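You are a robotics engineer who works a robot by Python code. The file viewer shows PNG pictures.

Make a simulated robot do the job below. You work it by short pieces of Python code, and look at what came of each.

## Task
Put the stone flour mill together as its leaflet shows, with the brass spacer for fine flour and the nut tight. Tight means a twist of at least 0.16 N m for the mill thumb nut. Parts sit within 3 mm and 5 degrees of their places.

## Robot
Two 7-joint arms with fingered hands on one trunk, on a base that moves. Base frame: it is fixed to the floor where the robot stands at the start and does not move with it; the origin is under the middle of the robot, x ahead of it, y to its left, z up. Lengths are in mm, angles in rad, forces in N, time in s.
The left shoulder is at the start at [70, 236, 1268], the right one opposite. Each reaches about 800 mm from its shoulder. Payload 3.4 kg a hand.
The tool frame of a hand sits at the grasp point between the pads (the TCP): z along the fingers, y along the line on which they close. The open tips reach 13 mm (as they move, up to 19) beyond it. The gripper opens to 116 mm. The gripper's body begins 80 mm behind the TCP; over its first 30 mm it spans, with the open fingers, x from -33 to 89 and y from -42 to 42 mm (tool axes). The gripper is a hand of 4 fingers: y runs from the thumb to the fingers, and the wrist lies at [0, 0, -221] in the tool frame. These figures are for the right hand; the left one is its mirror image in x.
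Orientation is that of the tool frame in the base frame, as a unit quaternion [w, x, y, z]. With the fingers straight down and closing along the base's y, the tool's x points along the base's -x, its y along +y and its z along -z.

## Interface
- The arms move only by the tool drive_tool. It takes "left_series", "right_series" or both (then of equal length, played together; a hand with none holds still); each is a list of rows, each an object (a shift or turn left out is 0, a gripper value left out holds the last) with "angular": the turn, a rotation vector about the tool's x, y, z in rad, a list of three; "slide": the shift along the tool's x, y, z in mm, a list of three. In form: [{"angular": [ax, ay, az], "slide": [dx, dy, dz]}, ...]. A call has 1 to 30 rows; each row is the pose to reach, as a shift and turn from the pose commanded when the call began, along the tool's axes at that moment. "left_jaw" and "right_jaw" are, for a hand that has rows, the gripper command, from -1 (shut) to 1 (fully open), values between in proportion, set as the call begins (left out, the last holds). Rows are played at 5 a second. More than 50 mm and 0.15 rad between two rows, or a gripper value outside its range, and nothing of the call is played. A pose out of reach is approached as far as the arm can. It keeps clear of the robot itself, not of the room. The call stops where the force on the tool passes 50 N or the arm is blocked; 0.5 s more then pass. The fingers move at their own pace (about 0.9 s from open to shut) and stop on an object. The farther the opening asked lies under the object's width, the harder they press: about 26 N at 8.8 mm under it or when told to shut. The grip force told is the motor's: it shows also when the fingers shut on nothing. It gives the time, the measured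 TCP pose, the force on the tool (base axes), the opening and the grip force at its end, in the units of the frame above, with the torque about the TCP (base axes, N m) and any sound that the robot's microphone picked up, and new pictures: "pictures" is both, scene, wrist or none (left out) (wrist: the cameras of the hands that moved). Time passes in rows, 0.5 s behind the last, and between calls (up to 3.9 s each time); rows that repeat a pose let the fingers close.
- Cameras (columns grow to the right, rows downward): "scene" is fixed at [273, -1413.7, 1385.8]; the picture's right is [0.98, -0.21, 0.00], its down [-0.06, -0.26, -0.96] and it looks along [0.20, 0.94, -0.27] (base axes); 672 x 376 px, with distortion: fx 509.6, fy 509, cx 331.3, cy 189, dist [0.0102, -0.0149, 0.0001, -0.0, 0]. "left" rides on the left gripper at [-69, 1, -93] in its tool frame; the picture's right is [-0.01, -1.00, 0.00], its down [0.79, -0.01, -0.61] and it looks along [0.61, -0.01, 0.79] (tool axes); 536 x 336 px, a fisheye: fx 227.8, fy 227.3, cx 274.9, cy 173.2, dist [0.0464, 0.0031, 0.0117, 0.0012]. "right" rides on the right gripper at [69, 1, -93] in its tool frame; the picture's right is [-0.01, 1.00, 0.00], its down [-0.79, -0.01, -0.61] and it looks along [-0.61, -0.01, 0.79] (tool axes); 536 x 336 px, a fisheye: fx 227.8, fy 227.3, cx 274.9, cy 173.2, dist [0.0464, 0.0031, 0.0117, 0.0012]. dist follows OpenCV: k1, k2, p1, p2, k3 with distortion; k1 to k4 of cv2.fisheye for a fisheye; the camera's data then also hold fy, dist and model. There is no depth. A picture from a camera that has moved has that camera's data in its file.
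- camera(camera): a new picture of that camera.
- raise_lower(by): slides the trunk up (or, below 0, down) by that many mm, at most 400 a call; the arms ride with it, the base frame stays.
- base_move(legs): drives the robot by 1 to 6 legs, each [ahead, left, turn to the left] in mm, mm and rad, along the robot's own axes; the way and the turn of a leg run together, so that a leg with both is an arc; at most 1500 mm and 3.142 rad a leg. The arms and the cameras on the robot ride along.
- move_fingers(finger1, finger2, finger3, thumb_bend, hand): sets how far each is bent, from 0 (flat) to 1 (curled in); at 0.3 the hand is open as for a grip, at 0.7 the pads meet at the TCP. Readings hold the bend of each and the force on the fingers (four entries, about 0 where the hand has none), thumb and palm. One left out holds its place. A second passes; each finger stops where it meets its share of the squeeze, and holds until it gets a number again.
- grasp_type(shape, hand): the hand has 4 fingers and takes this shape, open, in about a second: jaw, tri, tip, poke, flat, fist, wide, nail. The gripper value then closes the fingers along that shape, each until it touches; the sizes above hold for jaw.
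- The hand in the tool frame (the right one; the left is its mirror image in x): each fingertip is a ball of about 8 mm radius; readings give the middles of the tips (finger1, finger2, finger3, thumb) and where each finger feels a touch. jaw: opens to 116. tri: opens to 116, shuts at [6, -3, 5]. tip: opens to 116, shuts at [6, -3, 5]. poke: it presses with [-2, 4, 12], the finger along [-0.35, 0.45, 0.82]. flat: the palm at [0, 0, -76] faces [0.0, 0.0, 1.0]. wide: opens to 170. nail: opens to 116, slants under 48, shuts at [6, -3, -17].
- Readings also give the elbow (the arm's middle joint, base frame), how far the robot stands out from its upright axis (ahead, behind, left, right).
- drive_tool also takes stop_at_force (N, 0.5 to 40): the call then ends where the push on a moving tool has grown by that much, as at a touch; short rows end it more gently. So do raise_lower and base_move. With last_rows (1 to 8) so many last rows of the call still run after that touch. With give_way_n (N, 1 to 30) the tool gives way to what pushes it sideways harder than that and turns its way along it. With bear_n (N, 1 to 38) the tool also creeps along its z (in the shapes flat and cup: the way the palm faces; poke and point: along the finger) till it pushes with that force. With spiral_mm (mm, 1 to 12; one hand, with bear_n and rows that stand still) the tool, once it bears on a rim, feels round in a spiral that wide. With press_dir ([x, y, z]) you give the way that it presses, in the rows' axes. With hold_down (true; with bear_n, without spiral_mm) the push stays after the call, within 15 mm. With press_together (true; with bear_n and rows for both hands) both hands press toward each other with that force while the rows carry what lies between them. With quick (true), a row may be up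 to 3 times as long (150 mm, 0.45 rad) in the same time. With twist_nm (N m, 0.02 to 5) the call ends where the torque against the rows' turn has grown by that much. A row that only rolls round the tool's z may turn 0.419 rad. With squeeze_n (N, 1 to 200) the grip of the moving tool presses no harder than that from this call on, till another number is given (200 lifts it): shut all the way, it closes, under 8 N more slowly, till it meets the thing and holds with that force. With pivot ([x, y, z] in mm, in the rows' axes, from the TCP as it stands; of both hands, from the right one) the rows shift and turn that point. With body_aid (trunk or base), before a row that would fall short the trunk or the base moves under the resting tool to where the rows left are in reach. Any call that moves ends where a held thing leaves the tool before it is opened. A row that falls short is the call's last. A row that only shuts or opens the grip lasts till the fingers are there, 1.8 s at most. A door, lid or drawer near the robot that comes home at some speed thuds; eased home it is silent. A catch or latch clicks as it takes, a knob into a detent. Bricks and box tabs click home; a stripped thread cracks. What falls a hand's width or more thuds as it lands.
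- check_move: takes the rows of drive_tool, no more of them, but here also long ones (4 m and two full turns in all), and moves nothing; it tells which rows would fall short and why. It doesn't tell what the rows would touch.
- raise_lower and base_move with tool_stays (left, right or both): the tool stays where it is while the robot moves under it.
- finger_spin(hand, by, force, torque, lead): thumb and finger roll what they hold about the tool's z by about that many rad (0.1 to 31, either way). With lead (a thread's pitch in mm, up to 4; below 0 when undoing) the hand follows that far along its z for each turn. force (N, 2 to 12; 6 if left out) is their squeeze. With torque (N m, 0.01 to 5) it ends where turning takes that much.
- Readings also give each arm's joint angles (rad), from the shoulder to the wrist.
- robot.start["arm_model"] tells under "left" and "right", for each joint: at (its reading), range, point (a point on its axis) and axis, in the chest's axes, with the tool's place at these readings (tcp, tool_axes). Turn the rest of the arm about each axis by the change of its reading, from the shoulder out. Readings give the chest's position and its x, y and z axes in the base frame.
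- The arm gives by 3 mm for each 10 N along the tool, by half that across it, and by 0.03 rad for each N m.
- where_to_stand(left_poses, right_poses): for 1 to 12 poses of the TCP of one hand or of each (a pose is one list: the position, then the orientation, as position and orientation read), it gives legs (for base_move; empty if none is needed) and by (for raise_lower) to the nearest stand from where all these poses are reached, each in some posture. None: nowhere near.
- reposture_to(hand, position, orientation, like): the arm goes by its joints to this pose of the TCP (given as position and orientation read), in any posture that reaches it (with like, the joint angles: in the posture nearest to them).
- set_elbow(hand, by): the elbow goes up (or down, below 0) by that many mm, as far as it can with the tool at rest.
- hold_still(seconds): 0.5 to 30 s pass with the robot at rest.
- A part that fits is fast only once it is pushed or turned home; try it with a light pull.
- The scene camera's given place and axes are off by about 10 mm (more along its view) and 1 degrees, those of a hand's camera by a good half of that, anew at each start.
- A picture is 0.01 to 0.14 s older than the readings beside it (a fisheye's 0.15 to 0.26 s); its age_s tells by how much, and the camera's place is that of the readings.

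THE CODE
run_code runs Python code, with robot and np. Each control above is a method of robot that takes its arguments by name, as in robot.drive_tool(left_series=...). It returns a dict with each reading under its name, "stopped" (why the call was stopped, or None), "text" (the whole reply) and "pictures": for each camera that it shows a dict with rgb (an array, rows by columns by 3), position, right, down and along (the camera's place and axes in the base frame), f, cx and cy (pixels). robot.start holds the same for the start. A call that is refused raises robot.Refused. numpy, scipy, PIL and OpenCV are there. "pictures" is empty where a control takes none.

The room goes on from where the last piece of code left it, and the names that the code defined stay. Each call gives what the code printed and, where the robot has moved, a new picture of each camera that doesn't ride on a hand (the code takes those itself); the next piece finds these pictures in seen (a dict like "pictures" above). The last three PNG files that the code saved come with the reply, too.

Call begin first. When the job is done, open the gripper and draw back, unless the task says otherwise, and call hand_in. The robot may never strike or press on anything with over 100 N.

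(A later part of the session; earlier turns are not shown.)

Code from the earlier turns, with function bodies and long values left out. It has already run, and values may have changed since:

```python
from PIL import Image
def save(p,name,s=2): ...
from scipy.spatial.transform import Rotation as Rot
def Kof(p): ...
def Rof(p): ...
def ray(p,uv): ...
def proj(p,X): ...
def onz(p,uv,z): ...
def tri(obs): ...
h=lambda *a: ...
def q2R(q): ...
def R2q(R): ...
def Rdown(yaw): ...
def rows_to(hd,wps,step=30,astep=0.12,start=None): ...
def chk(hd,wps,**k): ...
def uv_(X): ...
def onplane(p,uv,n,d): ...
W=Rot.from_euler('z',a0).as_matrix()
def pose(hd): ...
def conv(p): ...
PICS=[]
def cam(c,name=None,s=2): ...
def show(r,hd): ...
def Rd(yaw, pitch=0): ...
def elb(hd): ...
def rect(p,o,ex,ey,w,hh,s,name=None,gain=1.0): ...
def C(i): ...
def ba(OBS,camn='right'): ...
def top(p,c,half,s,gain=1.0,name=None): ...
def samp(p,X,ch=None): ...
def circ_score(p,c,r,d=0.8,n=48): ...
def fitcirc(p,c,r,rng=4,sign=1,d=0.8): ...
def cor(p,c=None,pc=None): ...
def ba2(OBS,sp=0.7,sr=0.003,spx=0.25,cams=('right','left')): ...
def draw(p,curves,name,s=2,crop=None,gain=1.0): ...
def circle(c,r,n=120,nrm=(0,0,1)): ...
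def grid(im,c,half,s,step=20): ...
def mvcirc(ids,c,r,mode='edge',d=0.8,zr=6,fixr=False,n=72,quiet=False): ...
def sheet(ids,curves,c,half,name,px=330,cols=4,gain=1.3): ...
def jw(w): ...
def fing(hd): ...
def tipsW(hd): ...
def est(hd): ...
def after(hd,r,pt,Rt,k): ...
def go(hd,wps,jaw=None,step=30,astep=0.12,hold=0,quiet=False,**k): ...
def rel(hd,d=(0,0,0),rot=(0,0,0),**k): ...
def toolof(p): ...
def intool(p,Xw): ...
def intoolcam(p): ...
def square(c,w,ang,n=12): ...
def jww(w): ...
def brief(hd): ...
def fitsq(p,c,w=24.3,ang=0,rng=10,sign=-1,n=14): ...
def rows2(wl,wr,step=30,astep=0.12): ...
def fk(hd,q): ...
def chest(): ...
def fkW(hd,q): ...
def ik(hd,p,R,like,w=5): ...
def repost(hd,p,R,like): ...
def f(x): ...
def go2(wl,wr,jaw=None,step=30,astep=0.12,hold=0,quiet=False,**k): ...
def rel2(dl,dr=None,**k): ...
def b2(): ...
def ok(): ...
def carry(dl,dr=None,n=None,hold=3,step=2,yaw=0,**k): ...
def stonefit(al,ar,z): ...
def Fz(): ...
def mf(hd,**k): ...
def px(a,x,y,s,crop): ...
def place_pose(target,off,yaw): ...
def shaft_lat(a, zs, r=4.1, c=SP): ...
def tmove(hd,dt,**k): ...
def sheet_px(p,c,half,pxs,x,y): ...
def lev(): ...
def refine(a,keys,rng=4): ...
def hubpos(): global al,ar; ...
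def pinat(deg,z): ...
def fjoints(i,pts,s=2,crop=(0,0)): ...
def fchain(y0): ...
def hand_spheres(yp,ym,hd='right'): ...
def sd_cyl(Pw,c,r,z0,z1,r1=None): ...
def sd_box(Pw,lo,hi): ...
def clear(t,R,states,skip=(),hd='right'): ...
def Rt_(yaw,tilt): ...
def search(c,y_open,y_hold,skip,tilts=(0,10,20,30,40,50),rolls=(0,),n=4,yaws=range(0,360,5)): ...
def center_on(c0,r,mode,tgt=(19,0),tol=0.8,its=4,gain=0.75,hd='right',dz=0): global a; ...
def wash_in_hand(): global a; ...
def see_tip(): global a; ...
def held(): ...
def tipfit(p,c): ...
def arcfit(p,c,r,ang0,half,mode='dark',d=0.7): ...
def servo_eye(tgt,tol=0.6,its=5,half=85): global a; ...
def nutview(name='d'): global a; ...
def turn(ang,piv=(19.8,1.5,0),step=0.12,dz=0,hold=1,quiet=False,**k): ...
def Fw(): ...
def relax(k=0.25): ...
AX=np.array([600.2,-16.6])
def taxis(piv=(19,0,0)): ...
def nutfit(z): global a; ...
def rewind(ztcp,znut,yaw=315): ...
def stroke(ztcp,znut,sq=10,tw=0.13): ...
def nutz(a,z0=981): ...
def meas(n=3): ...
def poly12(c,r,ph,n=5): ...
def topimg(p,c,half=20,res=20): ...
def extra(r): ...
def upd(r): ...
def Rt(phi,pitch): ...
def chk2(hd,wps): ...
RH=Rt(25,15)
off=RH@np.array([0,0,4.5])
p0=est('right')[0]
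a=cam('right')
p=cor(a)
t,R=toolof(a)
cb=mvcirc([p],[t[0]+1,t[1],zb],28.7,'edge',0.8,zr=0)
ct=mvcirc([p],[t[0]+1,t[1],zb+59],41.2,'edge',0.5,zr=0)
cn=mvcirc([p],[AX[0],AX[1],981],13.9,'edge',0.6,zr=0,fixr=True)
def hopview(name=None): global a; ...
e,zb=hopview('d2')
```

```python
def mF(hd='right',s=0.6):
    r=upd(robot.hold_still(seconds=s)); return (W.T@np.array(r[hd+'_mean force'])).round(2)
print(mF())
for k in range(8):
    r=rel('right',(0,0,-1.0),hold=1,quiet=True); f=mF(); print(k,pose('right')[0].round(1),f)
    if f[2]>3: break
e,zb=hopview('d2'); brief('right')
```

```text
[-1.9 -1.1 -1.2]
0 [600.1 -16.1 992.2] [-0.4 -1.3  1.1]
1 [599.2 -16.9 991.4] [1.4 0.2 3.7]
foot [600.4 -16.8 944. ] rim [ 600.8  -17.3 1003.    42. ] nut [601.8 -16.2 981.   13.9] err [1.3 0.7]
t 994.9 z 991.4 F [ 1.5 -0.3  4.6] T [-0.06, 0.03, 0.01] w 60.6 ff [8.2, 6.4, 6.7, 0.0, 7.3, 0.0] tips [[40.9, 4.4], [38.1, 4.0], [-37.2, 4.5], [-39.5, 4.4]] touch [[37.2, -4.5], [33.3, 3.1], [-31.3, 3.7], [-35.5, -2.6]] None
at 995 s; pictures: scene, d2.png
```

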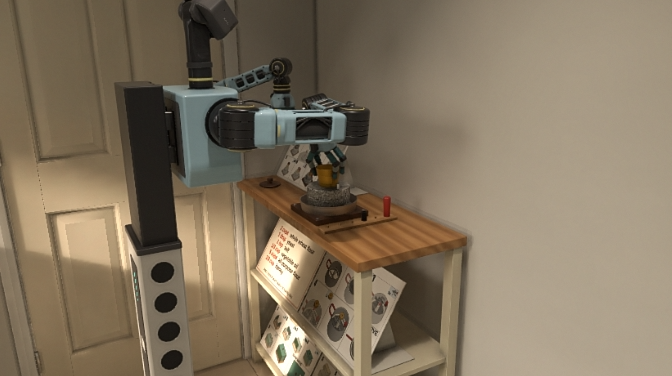

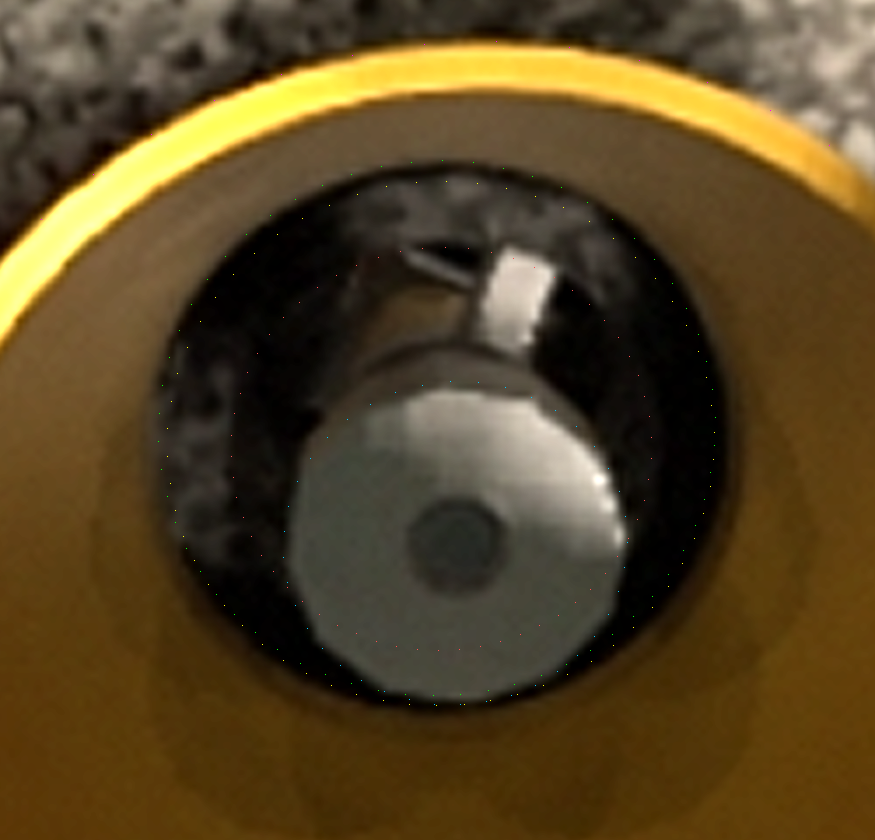

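```python
r=rel('right',(0,0,0.8),hold=1,quiet=True)
r=rel('right',(0,0,0),jaw=jw(100),hold=5,quiet=True); brief('right')
a=cam('right'); 
r=rel('right',(0,0,60),step=12,hold=1,quiet=True); 
a=cam('right'); B1=a['id']
r=go('right',[(np.array([620,-150,1050.]),Rd(180)),(np.array([640,-200,1010.]),Rd(150))],step=20,hold=2,jaw=1)
a=cam('right','d1'); B2=a['id']
sheet([B1,B2],[circle([600.3,-16.6,1004],41.5,60),circle([600.3,-16.6,945],31.3,60)],np.array([600,-16,965.]),90,'d2',px=600,cols=2)
```

```text
t 998.1 z 989.8 F [-0.7  0.1  1. ] T [0.01, -0.0, -0.01] w 100.2 ff [0.0, 0.0, 0.1, 0.1, 0.0, 0.0] tips [[58.0, 5.5], [58.0, 4.7], [-58.0, 3.9], [-57.9, 5.1]] touch [] None
right t 1002.6 stop: None pos [ 641.9 -199.4 1006.9] z [0.001, 0.002, -1.0] yaw 150.0 F [-0.3 -0.2  0.4] T [0.04, -0.03, 0.0] w 116.2 ff 0.1 J [1.5, 0.59, -1.41, 1.62, -1.62, 1.69, -0.02]
   > right joints allow a turn about the tool's z of: [2.967, -2.967]
pic 225 right [ 701.8 -236.3 1100. ]
at 1003 s; pictures: scene, d1.png, d2.png
```

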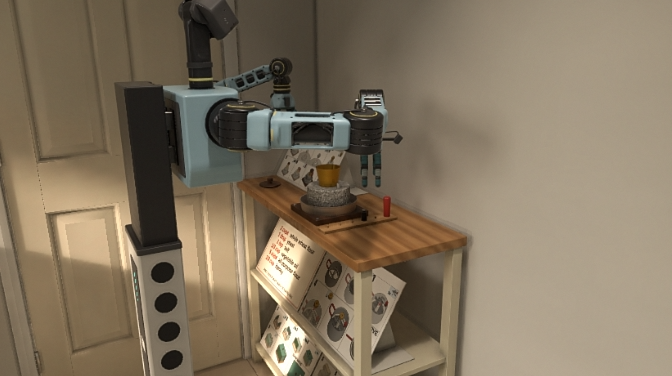

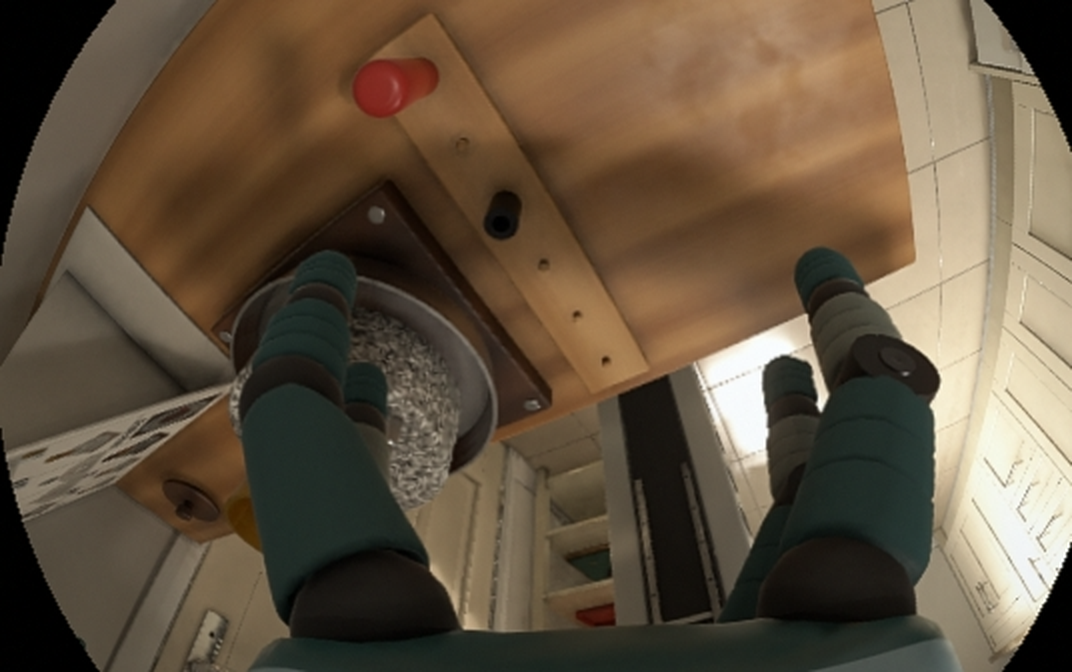

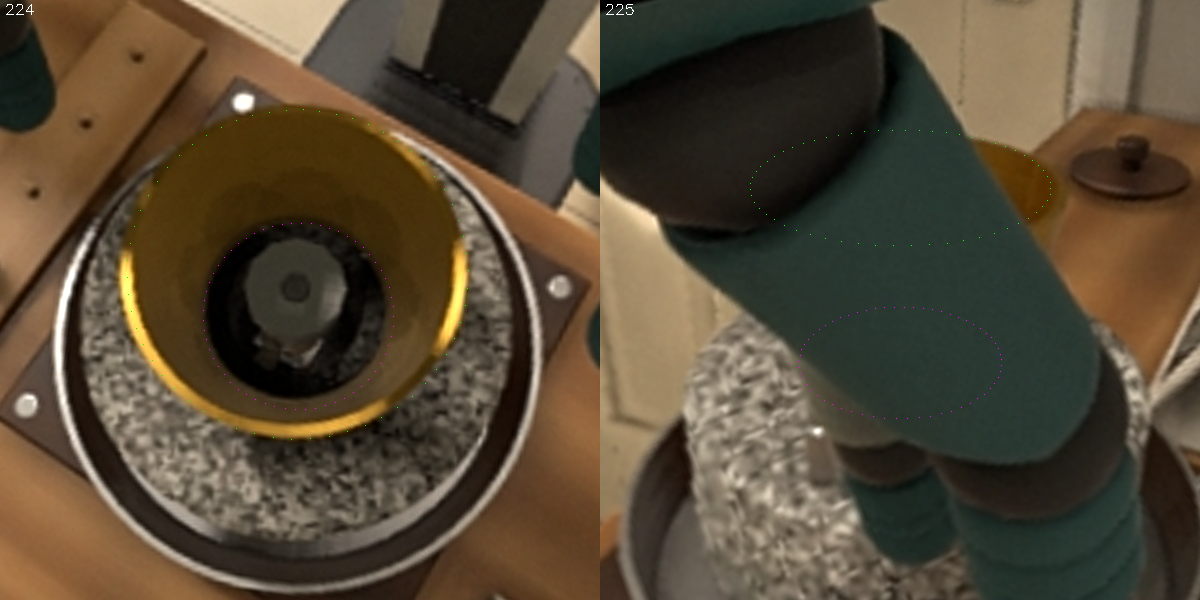

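```python
print(pose('left')[0],elb('left'))
print(chk2('left',[(np.array([545,300,1020.]),Rd(45)),(np.array([543,397,980.]),Rd(0)),(np.array([543,397,875.]),Rd(0))]))
r=go('left',[(np.array([545,300,1020.]),Rd(45))],step=25,hold=1,jaw=1); print(elb('left'),r['stands out'])
a=cam('left','d1'); L1=a['id']
r=go('left',[(np.array([530,370,970.]),Rd(10))],step=20,hold=1); print(elb('left'),r['stands out'])
a=cam('left','d2'); L2=a['id']
```

```text
[ 561.7  242.  1087.4] [ 326.   409.  1204.2]
every row is in reach
left t 1004.5 stop: None pos [ 545.3  300.8 1020.3] z [-0.001, 0.004, -1.0] yaw 44.8 F [ 0.4 -0.   0. ] T [-0.02, 0.01, -0.01] w 115.3 ff 0.0 J [1.28, 1.47, -1.14, 2.01, -1.54, 1.71, -0.26]
   > left joints allow a turn about the tool's z of: [2.618, -3.142]
[ 267.6  427.2 1200.9] [584.0, 263.0, 571.0, 432.0]
pic 226 left [ 592.8  348.2 1114.8]
left t 1006.2 stop: None pos [529.3 371.4 970.4] z [0.004, -0.002, -1.0] yaw 10.1 F [-0.7 -0.6 -0.5] T [-0.03, 0.02, 0.02] w 115.3 ff 0.1 J [1.16, 1.64, -1.21, 1.93, -1.57, 1.51, -1.09]
   > left joints allow a turn about the tool's z of: [1.92, -4.014]
[ 229.   432.4 1210.2] [584.0, 263.0, 570.0, 432.0]
pic 227 left [ 595.2  383.3 1063.9]
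at 1006 s; pictures: scene, d1.png, d2.png
```

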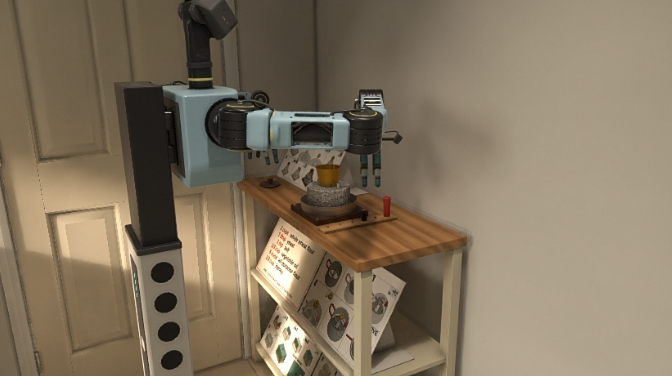

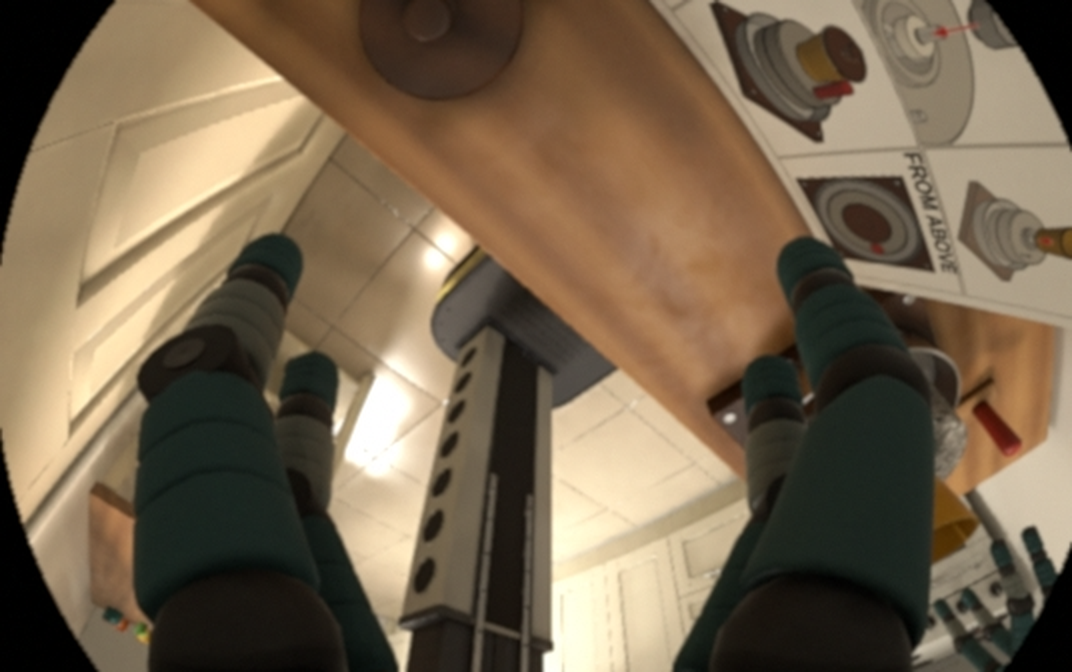

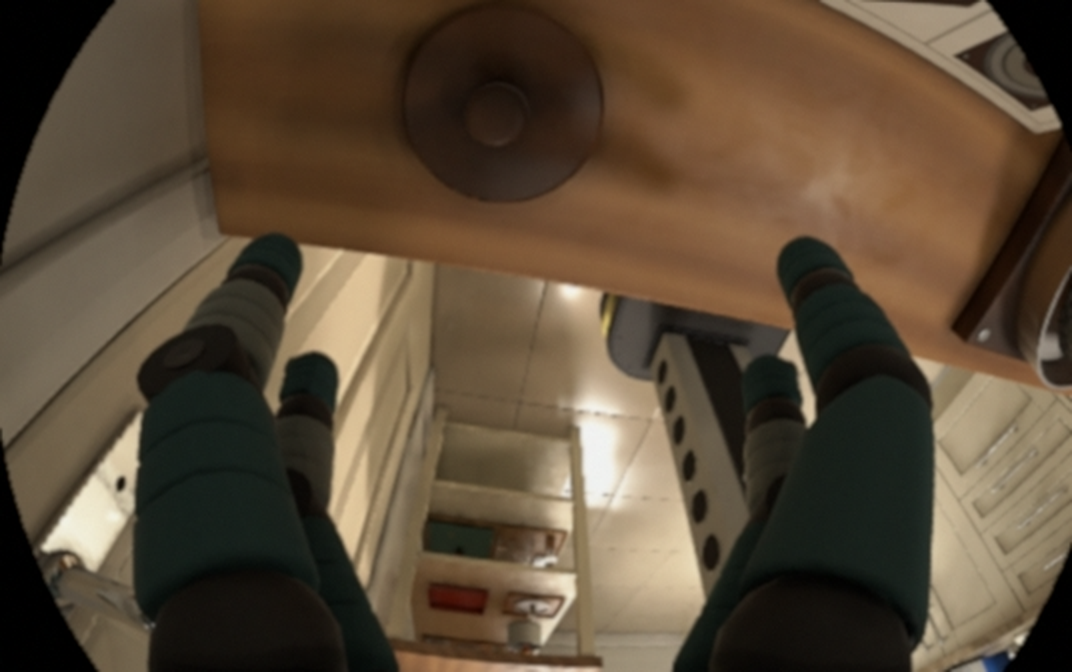

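```python
LC=np.array([562.4,397.4])
cand=[]
for q in PICS:
    if q['cam']=='scene': continue
    try: p=C(q['id'])
    except Exception as e: continue
    d=np.r_[LC,865]-p['position']; D=np.linalg.norm(d); uv=proj(p,np.r_[LC,865.]).ravel()
    ang=np.degrees(np.arccos(d@p['along']/D))
    if 15<uv[0]<520 and 10<uv[1]<325 and ang<65 and D<460: cand.append((q['id'],q['cam'][0],int(D),int(np.degrees(np.arcsin(-d[2]/D))),uv.round().tolist()))
print(cand)
r=go('left',[(np.array([545,330,940.]),Rd(-30)),(np.array([550,290,890.]),Rd(-75))],step=20,hold=2); print(elb('left'),r['stands out'])
a=cam('left','d2'); L3=a['id']
sheet([L1,L2,L3,225,204,198],[],np.r_[LC,865.],55,'d1',px=440,cols=3,gain=1.8)
```

```text
[(85, 'l', 290, 39, [491.0, 89.0]), (86, 'l', 298, 37, [62.0, 115.0]), (87, 'l', 334, 33, [191.0, 239.0]), (88, 'l', 264, 30, [32.0, 136.0]), (89, 'l', 252, 39, [77.0, 118.0]), (91, 'r', 376, 20, [279.0, 303.0]), (93, 'r', 357, 17, [283.0, 320.0]), (227, 'l', 196, 80, [247.0, 54.0])]
left t 1009.7 stop: None pos [549.8 288.7 890.9] z [0.003, -0.0, -1.0] yaw -75.0 F [-0.2 -0.3  0.4] T [0.03, -0.01, 0.0] w 115.3 ff 0.0 J [1.01, 1.41, -1.26, 1.97, -1.75, 1.38, -2.31]
   > left joints allow a turn about the tool's z of: [0.698, -5.236]
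[ 280.1  424.8 1174. ] [584.0, 263.0, 568.0, 433.0]
pic 228 left [568.  221.5 983.7]
at 1010 s; pictures: scene, d2.png, d1.png
```

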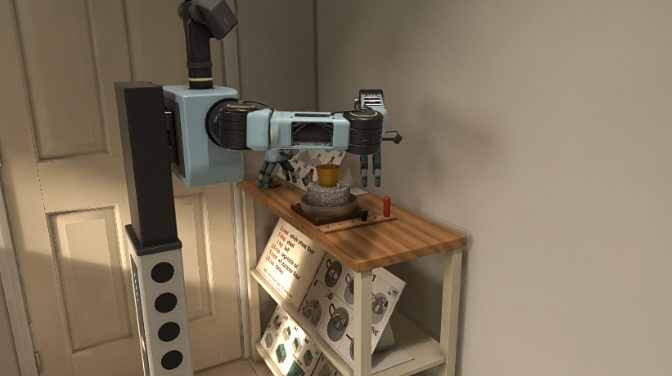

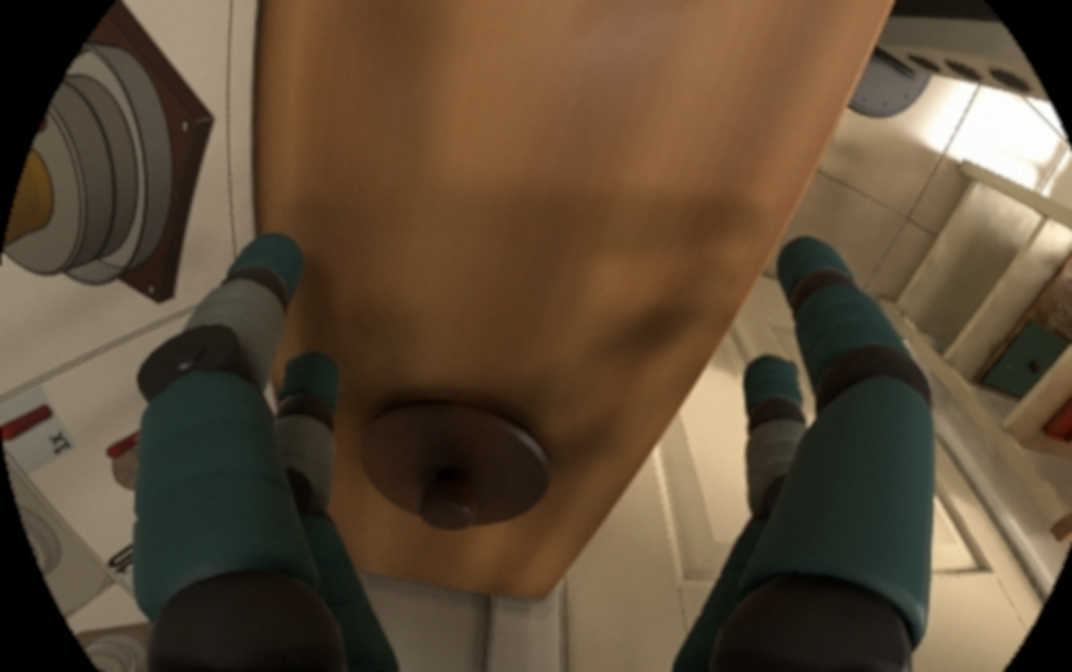

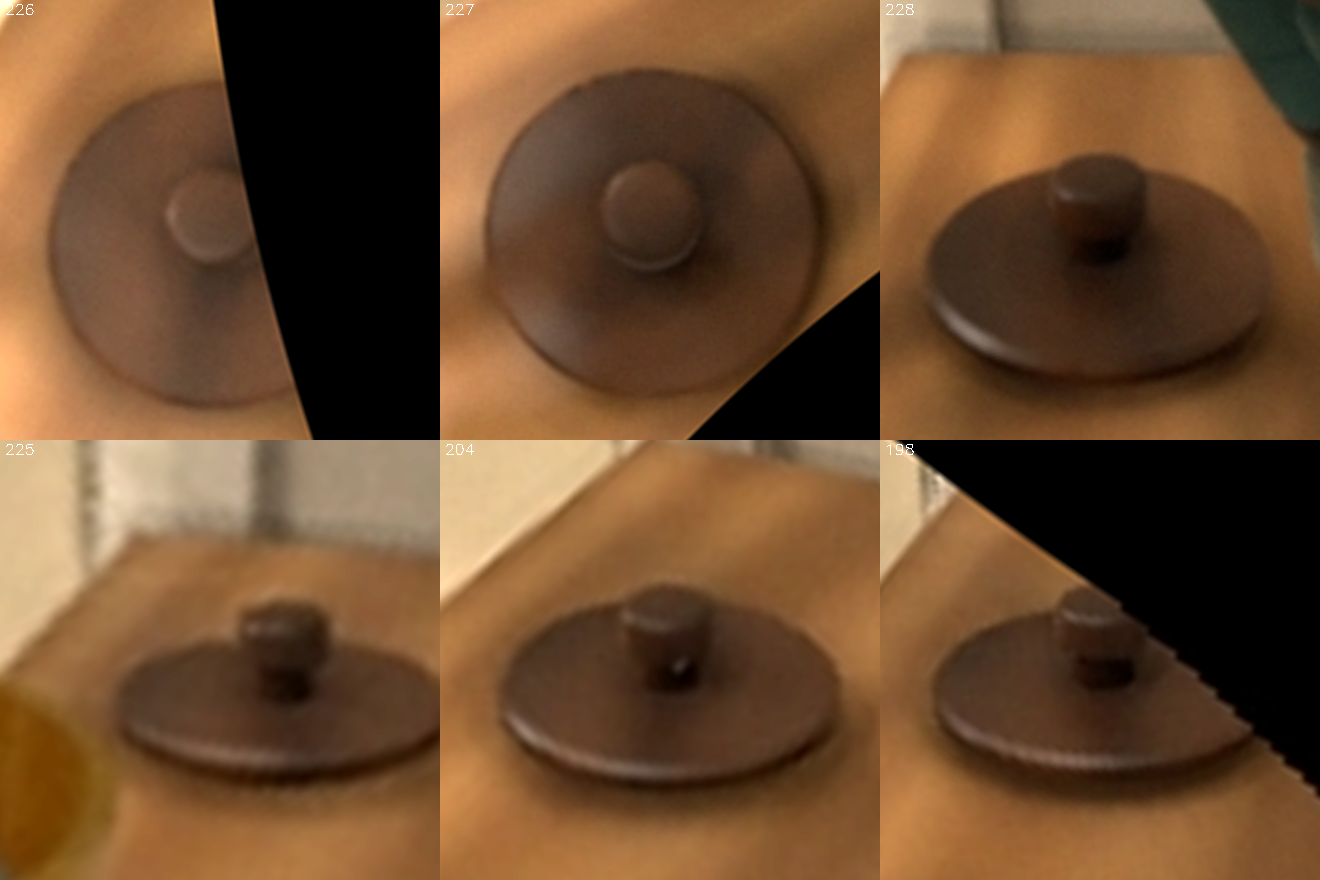

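```python
idsL=[L1,L2,L3,204,87,89]
cd=mvcirc([L1,L2,L3,87,89],[562.4,397.4,858],42.5,'edge',1.0,zr=3)
ck=mvcirc([L1,L2,L3],[cd[0],cd[1],881],11,'edge',0.8,zr=3)
sheet(idsL,[circle(cd[:3],cd[3],60),circle(ck[:3],ck[3],30),circle([cd[0],cd[1],ck[2]-11],11,30),circle([cd[0],cd[1],cd[2]+2],7,20)],np.r_[LC,865.],55,'d1',px=440,cols=3,gain=1.8)
```

```text
circ [562.7 395.5 856.9  44.1] -0.458
circ [561.5 395.  878.4  11.4] -0.448
at 1010 s; pictures: d1.png
```

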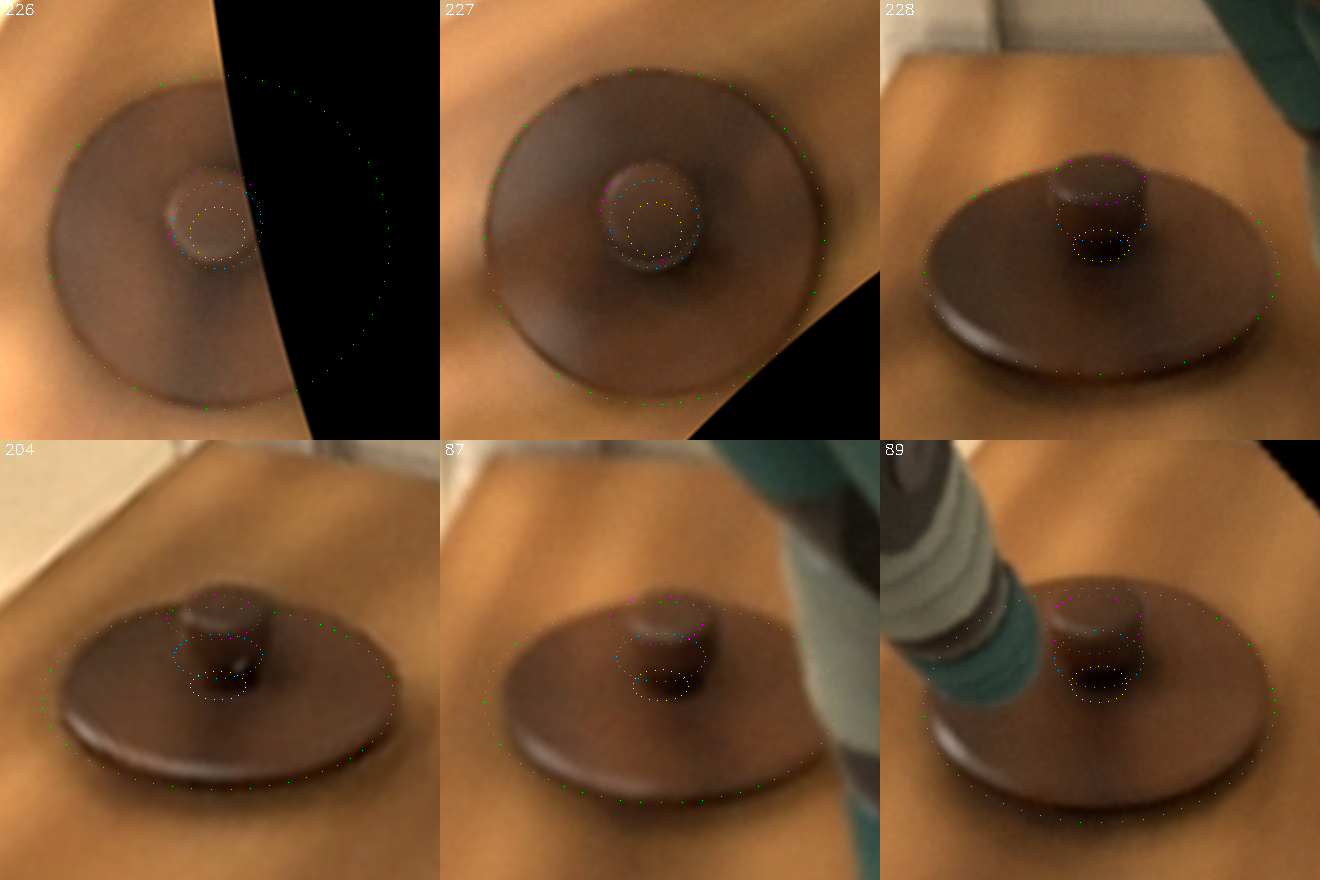

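```python
LC=np.array([562.2,395.5])
r=go('left',[(np.array([548,320,930.]),Rd(-45)),place_pose([LC[0],LC[1],930],[-19,0,0],0)],step=20,hold=1,jaw=jw(50)); print(elb('left'),r['stands out'])
r=go('left',[place_pose([LC[0],LC[1],900],[-19,0,0],0)],step=8,hold=2,quiet=True)
def lidview(name=None,zd=858.5):
    global a
    a=cam('left'); p=cor(a)
    cd=mvcirc([p],[LC[0],LC[1],zd],42.7,'edge',0.8,zr=0,quiet=True); ck=mvcirc([p],[cd[0],cd[1],zd+20.5],11,'edge',0.6,zr=0,quiet=True)
    print('disc',cd,intool(a,cd[:3]),'knob',ck,intool(a,ck[:3]))
    if name: draw(p,[circle(cd[:3],cd[3],80),circle(ck[:3],ck[3],30)],name,4,(160,30,390,250),2.0)
    return cd,ck
cd,ck=lidview('d1')
e=intool(a,cd[:3]); tmove('left',[(e[0]+19)*0.7,e[1]*0.7,0],hold=1,quiet=True)
z=pose('left')[0][2]
r=rel('left',(0,0,878-z),step=5,hold=2,quiet=True,stop_at_force=4); brief('left')
cd,ck=lidview('d2')
```

```text
left t 1012.6 stop: None pos [544.4 395.4 930.5] z [-0.002, -0.002, -1.0] yaw 0.1 F [-0.3 -0.   0.3] T [-0.02, -0.01, 0.03] w 49.8 ff 0.0 J [1.01, 1.57, -1.17, 1.79, -1.6, 1.42, -1.35]
   > left joints allow a turn about the tool's z of: [1.571, -4.363]
[ 240.3  428.8 1199.9] [584.0, 263.0, 566.0, 432.0]
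disc [563.3 393.5 858.5  43.4] [-20.2  -0.8  41.8] knob [564.6 392.9 879.   11.8] [-21.4  -1.4  21.3]
t 1016.5 z 878.4 F [ 0.2 -0.1 -0.4] T [-0.0, -0.01, -0.01] w 49.8 ff [0.1, 0.1, 0.1, 0.0, 0.1, 0.0] tips [[32.4, 6.1], [33.5, 5.6], [-32.3, 4.6], [-32.3, 3.8]] touch [] None
disc [563.  393.5 858.5  44. ] [-18.9   0.7  20.7] knob [562.1 392.6 879.   12. ] [-17.9  -0.2   0.2]
at 1016 s; pictures: scene, d1.png, d2.png
```

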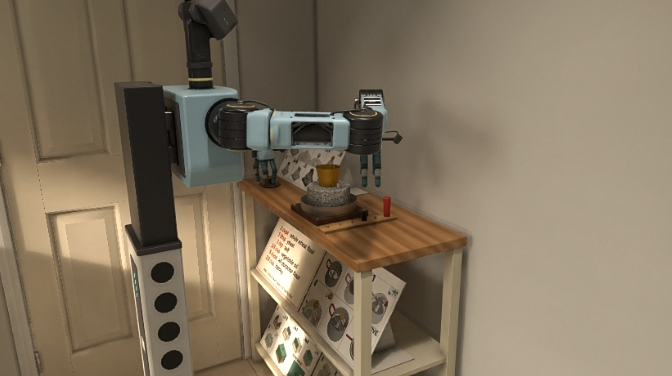

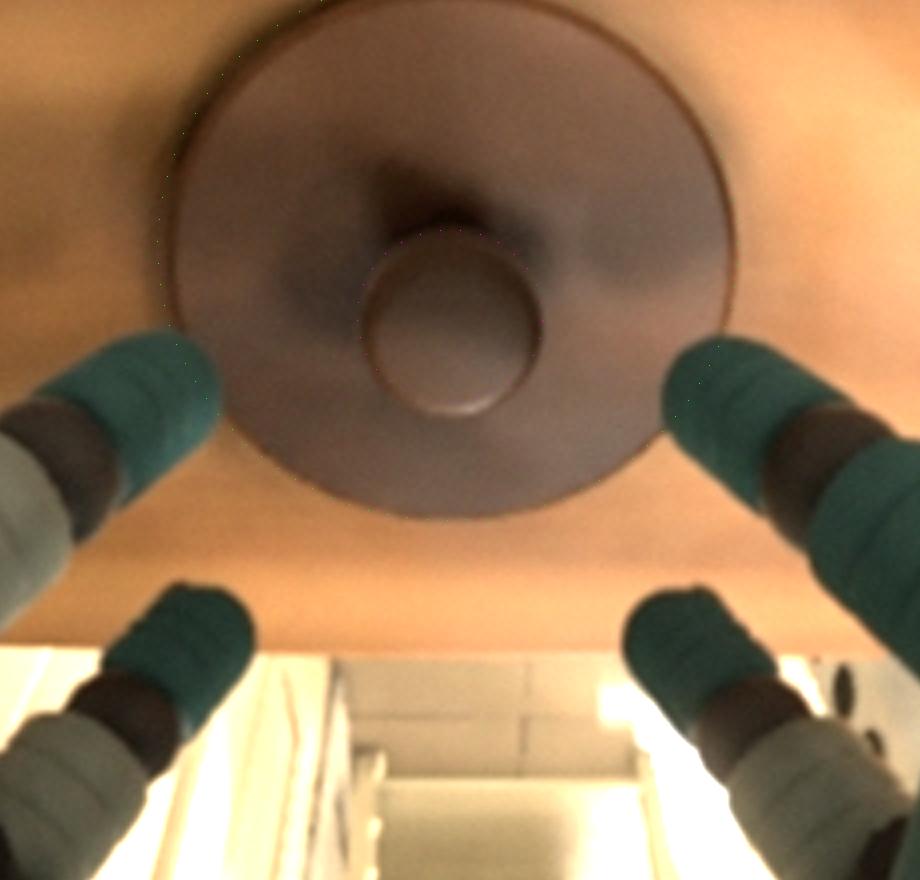

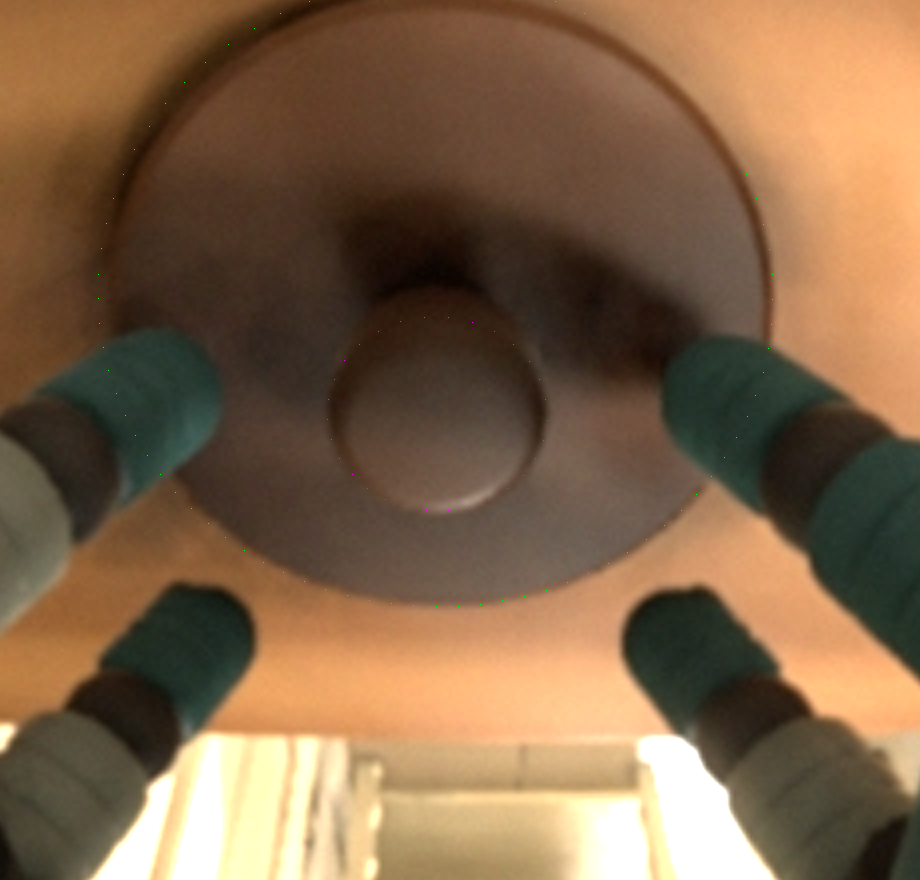

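```python
tmove('left',[0.4,0,1.0],hold=1,quiet=True)
LA=cam('left')
r=rel('left',(0,0,0),jaw=-1,squeeze_n=7,hold=11,quiet=True); brief('left'); fing('left')
LB=cam('left')
r=rel('left',(0,0,20),step=4,hold=2,quiet=True); brief('left')
a=cam('left'); LD=a
ims=[draw(cor(q),[],None,2,(160,20,390,250),2.0) for q in (LA,LB,LD)]
Image.fromarray(np.hstack(ims)).save('d1.png')
```

```text
t 1020.8 z 877.1 F [0.1 0.4 0.9] T [0.03, 0.02, 0.01] w 14.9 ff [5.8, 0.0, 0.0, 0.0, 5.8, 0.0] tips [[17.2, 4.5], [5.8, 3.3], [-6.6, 4.2], [-18.3, 3.9]] touch [[12.8, 4.8], None, None, [-12.1, 5.1]] None
bend [0.64, 0.71, 0.71, 0.62] ff [5.8, 0.0, 0.0, 0.0, 5.8, 0.0] tips [[-19.5, 17.2, 4.5], [19.0, 5.8, 3.3], [19.2, -6.6, 4.2], [-17.7, -18.3, 3.9]] {'left_touch': [[-18.2, 12.8, 4.8], None, None, [-18.1, -12.1, 5.1]]}
t 1022.3 z 896.7 F [-0.6  1.1 -0.4] T [0.01, -0.01, -0.01] w 14.9 ff [5.9, 0.1, 0.1, 0.1, 5.6, 0.0] tips [[17.2, 4.5], [5.8, 3.3], [-6.6, 4.2], [-18.3, 3.9]] touch [[12.6, 5.2], None, None, [-11.7, 5.8]] None
at 1022 s; pictures: scene, d1.png
```

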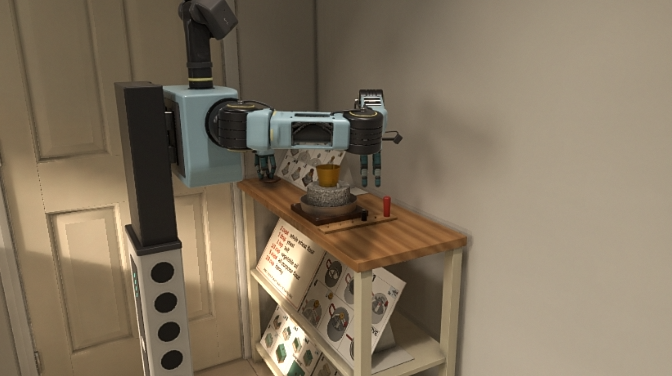

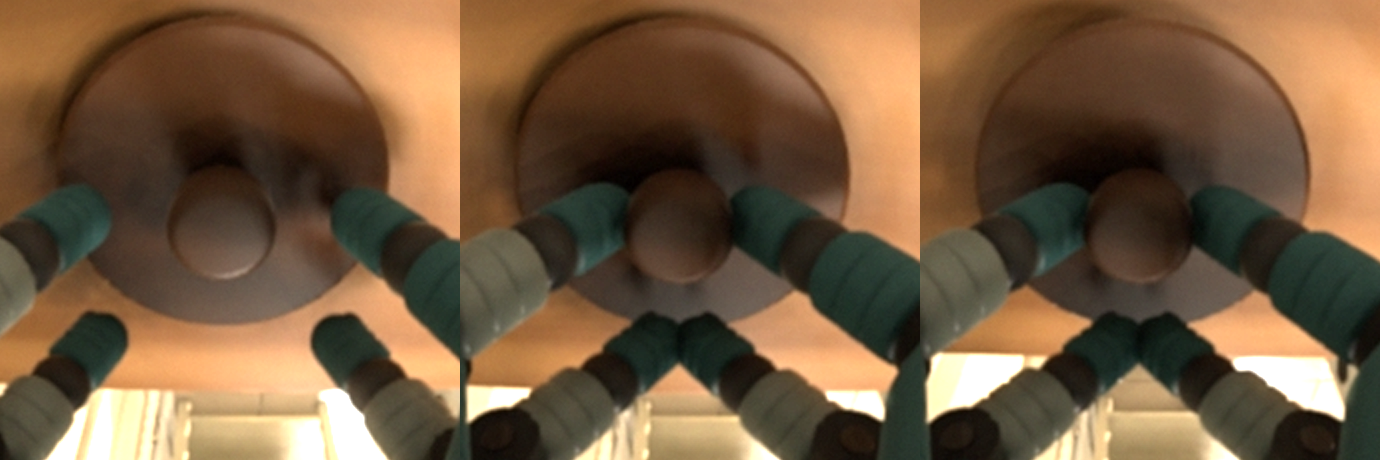

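```python
RS=Rot.from_euler('x',25,degrees=True).as_matrix()@Rd(90); print(RS[:,2])
print(chk2('right',[(np.array([600,-205,985.]),RS)]))
r=go('right',[(np.array([600,-205,985.]),RS)],step=20,hold=1)
print(chk2('left',[(np.array([545,380,980.]),Rd(0)),(np.array([560,200,1055.]),Rd(0)),place_pose([AX[0],AX[1],1055],[-18.3,0,0],0)]), chk2('left',[(np.array([545,380,980.]),Rd(0)),(np.array([560,200,1055.]),Rd(-10)),place_pose([AX[0],AX[1],1055],[-18.3,0,0],-20)]))
r=go('left',[(np.array([545,380,980.]),Rd(0)),(np.array([560,200,1055.]),Rd(0))],step=14,hold=1); brief('left')
b=cam('right','d1')
```

```text
[ 0.   0.4 -0.9]
every row is in reach
right t 1024.9 stop: None pos [ 599.5 -204.7  983.9] z [0.002, 0.426, -0.905] yaw 89.8 F [-0.2  0.3 -0.8] T [-0.01, -0.03, 0.0] w 116.2 ff 0.0 J [1.26, 0.96, -1.26, 1.91, -1.46, 1.32, 0.9]
   > right joints allow a turn about the tool's z of: [2.094, -3.84]
every row is in reach every row is in reach
left t 1029.8 stop: None pos [ 559.9  198.1 1056.5] z [-0.002, -0.002, -1.0] yaw 0.0 F [0.  0.8 0. ] T [-0.03, -0.01, 0.01] w 13.6 ff 7.1 J [1.23, 1.14, -0.96, 2.04, -1.56, 1.89, -0.71]
   > left joints allow a turn about the tool's z of: [2.269, -3.665]
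t 1029.8 z 1056.5 F [0.  0.8 0. ] T [-0.03, -0.01, 0.01] w 13.6 ff [5.7, 0.1, 0.1, 0.0, 5.7, 0.0] tips [[16.3, 3.3], [5.8, 3.3], [-6.6, 4.2], [-17.6, 5.0]] touch [[10.8, 4.8], None, None, [-12.5, 4.9]] None
pic 234 right [ 597.9 -307.6 1037.8]
at 1030 s; pictures: scene, d1.png
```

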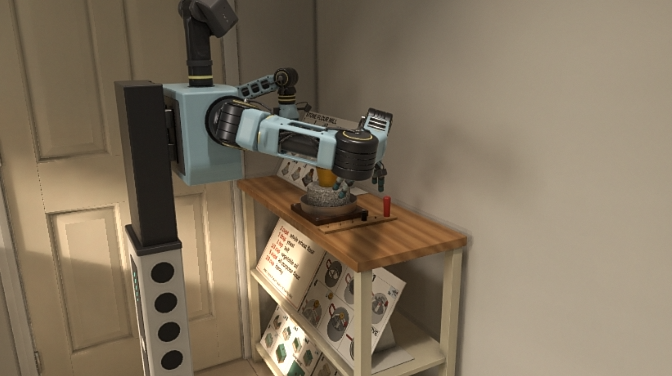

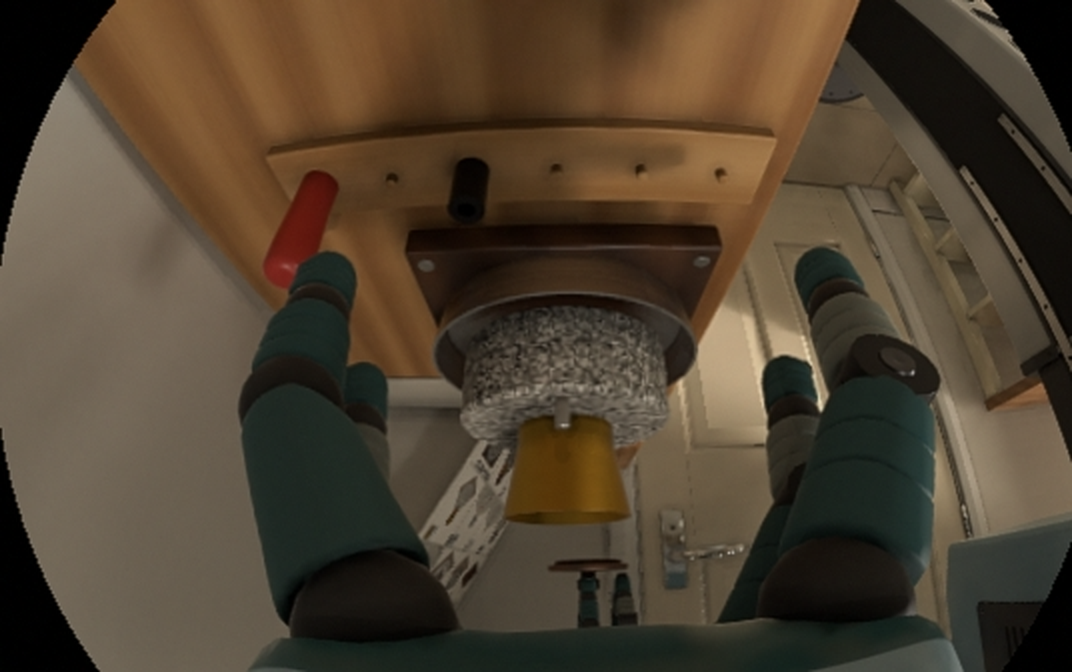

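```python
a=cam('left'); brief('left')
ims=[draw(cor(q),[],None,3,(160,20,390,250),2.0) for q in (LD,a)]
Image.fromarray(np.hstack(ims)).save('d1.png')
t,R=toolof(a)
sheet([b['id']],[circle(t+R@np.array([-18.3,0,19]),42.7,60)],t+R@np.array([-18.3,0,15]),60,'d2',px=700,gain=1.8)
sheet([b['id']],[circle([600.3,-16.6,1004],41.5,60),circle([600.3,-16.6,945],31.3,60),circle([600,-74,962],3.5,12)],np.array([600,-16,955.]),90,'d3',px=800,gain=1.6)
```

```text
t 1029.8 z 1056.5 F [0.  0.8 0. ] T [-0.03, -0.01, 0.01] w 13.6 ff [5.7, 0.1, 0.1, 0.0, 5.7, 0.0] tips [[16.3, 3.3], [5.8, 3.3], [-6.6, 4.2], [-17.6, 5.0]] touch [[10.8, 4.8], None, None, [-12.5, 4.9]] None
at 1030 s; pictures: d1.png, d2.png, d3.png
```

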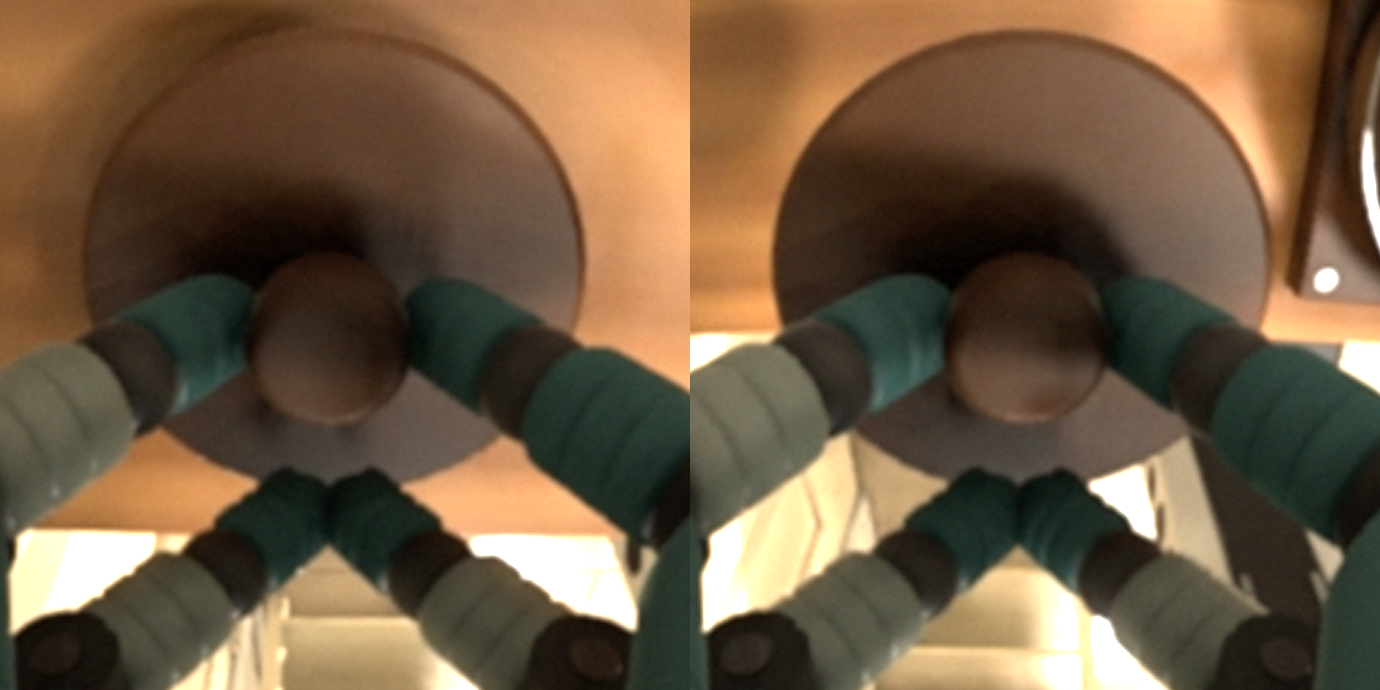

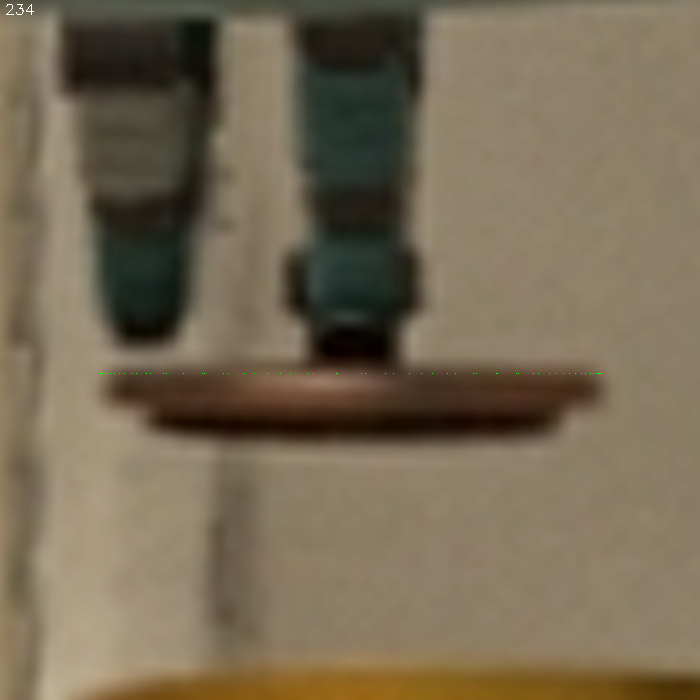

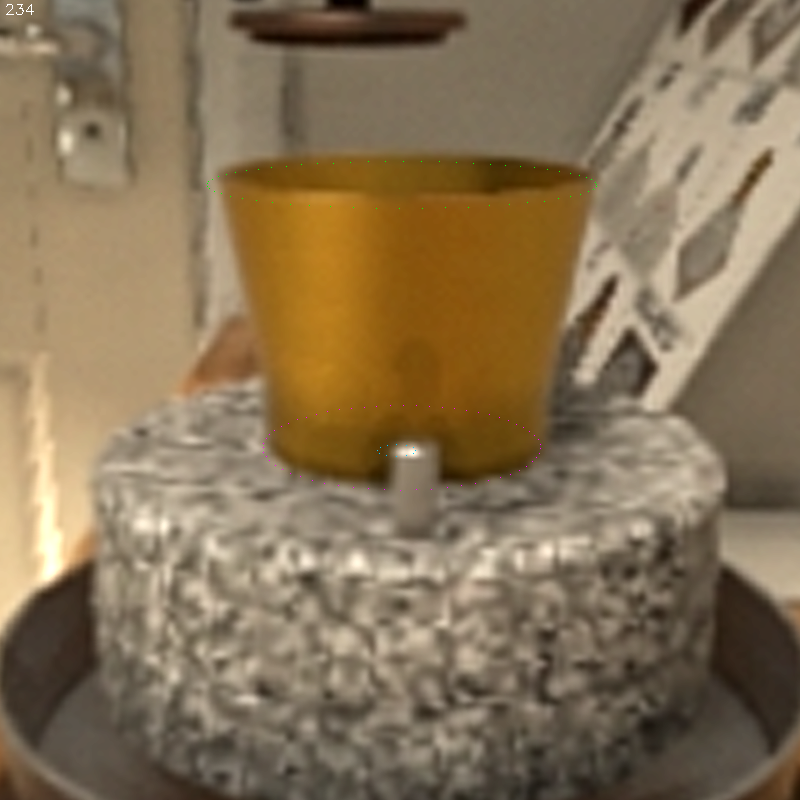

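```python
r=go('left',[place_pose([AX[0],AX[1]+60,1055],[-18.3,0,0],0)],step=12,hold=2,quiet=True); brief('left')
a=cam('left'); LE=a; p=cor(a)
hr=mvcirc([p],[AX[0],AX[1],1005],41.5,'chroma',0.8,zr=0,fixr=True)
draw(p,[circle(hr[:3],hr[3],80)],'d3',2,None,1.3)
r=go('left',[place_pose([AX[0],AX[1],1050],[-18.3,0,0],0)],step=8,hold=2,quiet=True); brief('left')
a=cam('left'); b=cam('right'); p=cor(a); t,R=toolof(a)
cl=mvcirc([p],t+R@np.array([-18.3,0,19]),42.7,'edge',0.8,zr=0); print(intool(a,cl[:3]))
ctr=mvcirc([p],[AX[0],AX[1],898],95,'ridge',1.5,zr=0)
draw(p,[circle(cl[:3],cl[3],80),circle([AX[0],AX[1],1005],41.5,80),circle(ctr[:3],ctr[3],100),circle([AX[0],AX[1],944],70,100)],'d1',4,(150,0,400,250),1.5)
sheet([b['id']],[circle([600.3,-16.6,1005],41.5,60),circle(cl[:3],42.7,60)],np.array([600,-16,1015.]),60,'d2',px=800,gain=1.6)
```

```text
t 1033.3 z 1054.2 F [ 0.5  0.  -0.8] T [-0.0, 0.02, -0.02] w 12.3 ff [6.0, 0.1, 0.0, 0.0, 5.8, 0.1] tips [[16.6, 5.6], [5.8, 3.3], [-6.6, 4.2], [-16.8, 4.9]] touch [[11.0, 4.7], None, None, [-11.8, 5.2]] None
circ [ 598.8  -13.9 1005.    41.5] -0.255
t 1036.0 z 1049.1 F [-0.2 -0.  -1.2] T [-0.03, 0.02, -0.01] w 12.3 ff [5.9, 0.1, 0.0, 0.0, 5.9, 0.0] tips [[16.6, 5.6], [5.8, 3.3], [-6.6, 4.2], [-16.8, 4.9]] touch [[12.2, 4.9], None, None, [-11.8, 4.4]] None
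circ [ 599.   -16.  1032.1   42.6] -0.767
[-18.1  -0.3  19. ]
circ [601.  -18.2 898.   93.3] -0.265
at 1036 s; pictures: scene, d3.png, d1.png, d2.png
```

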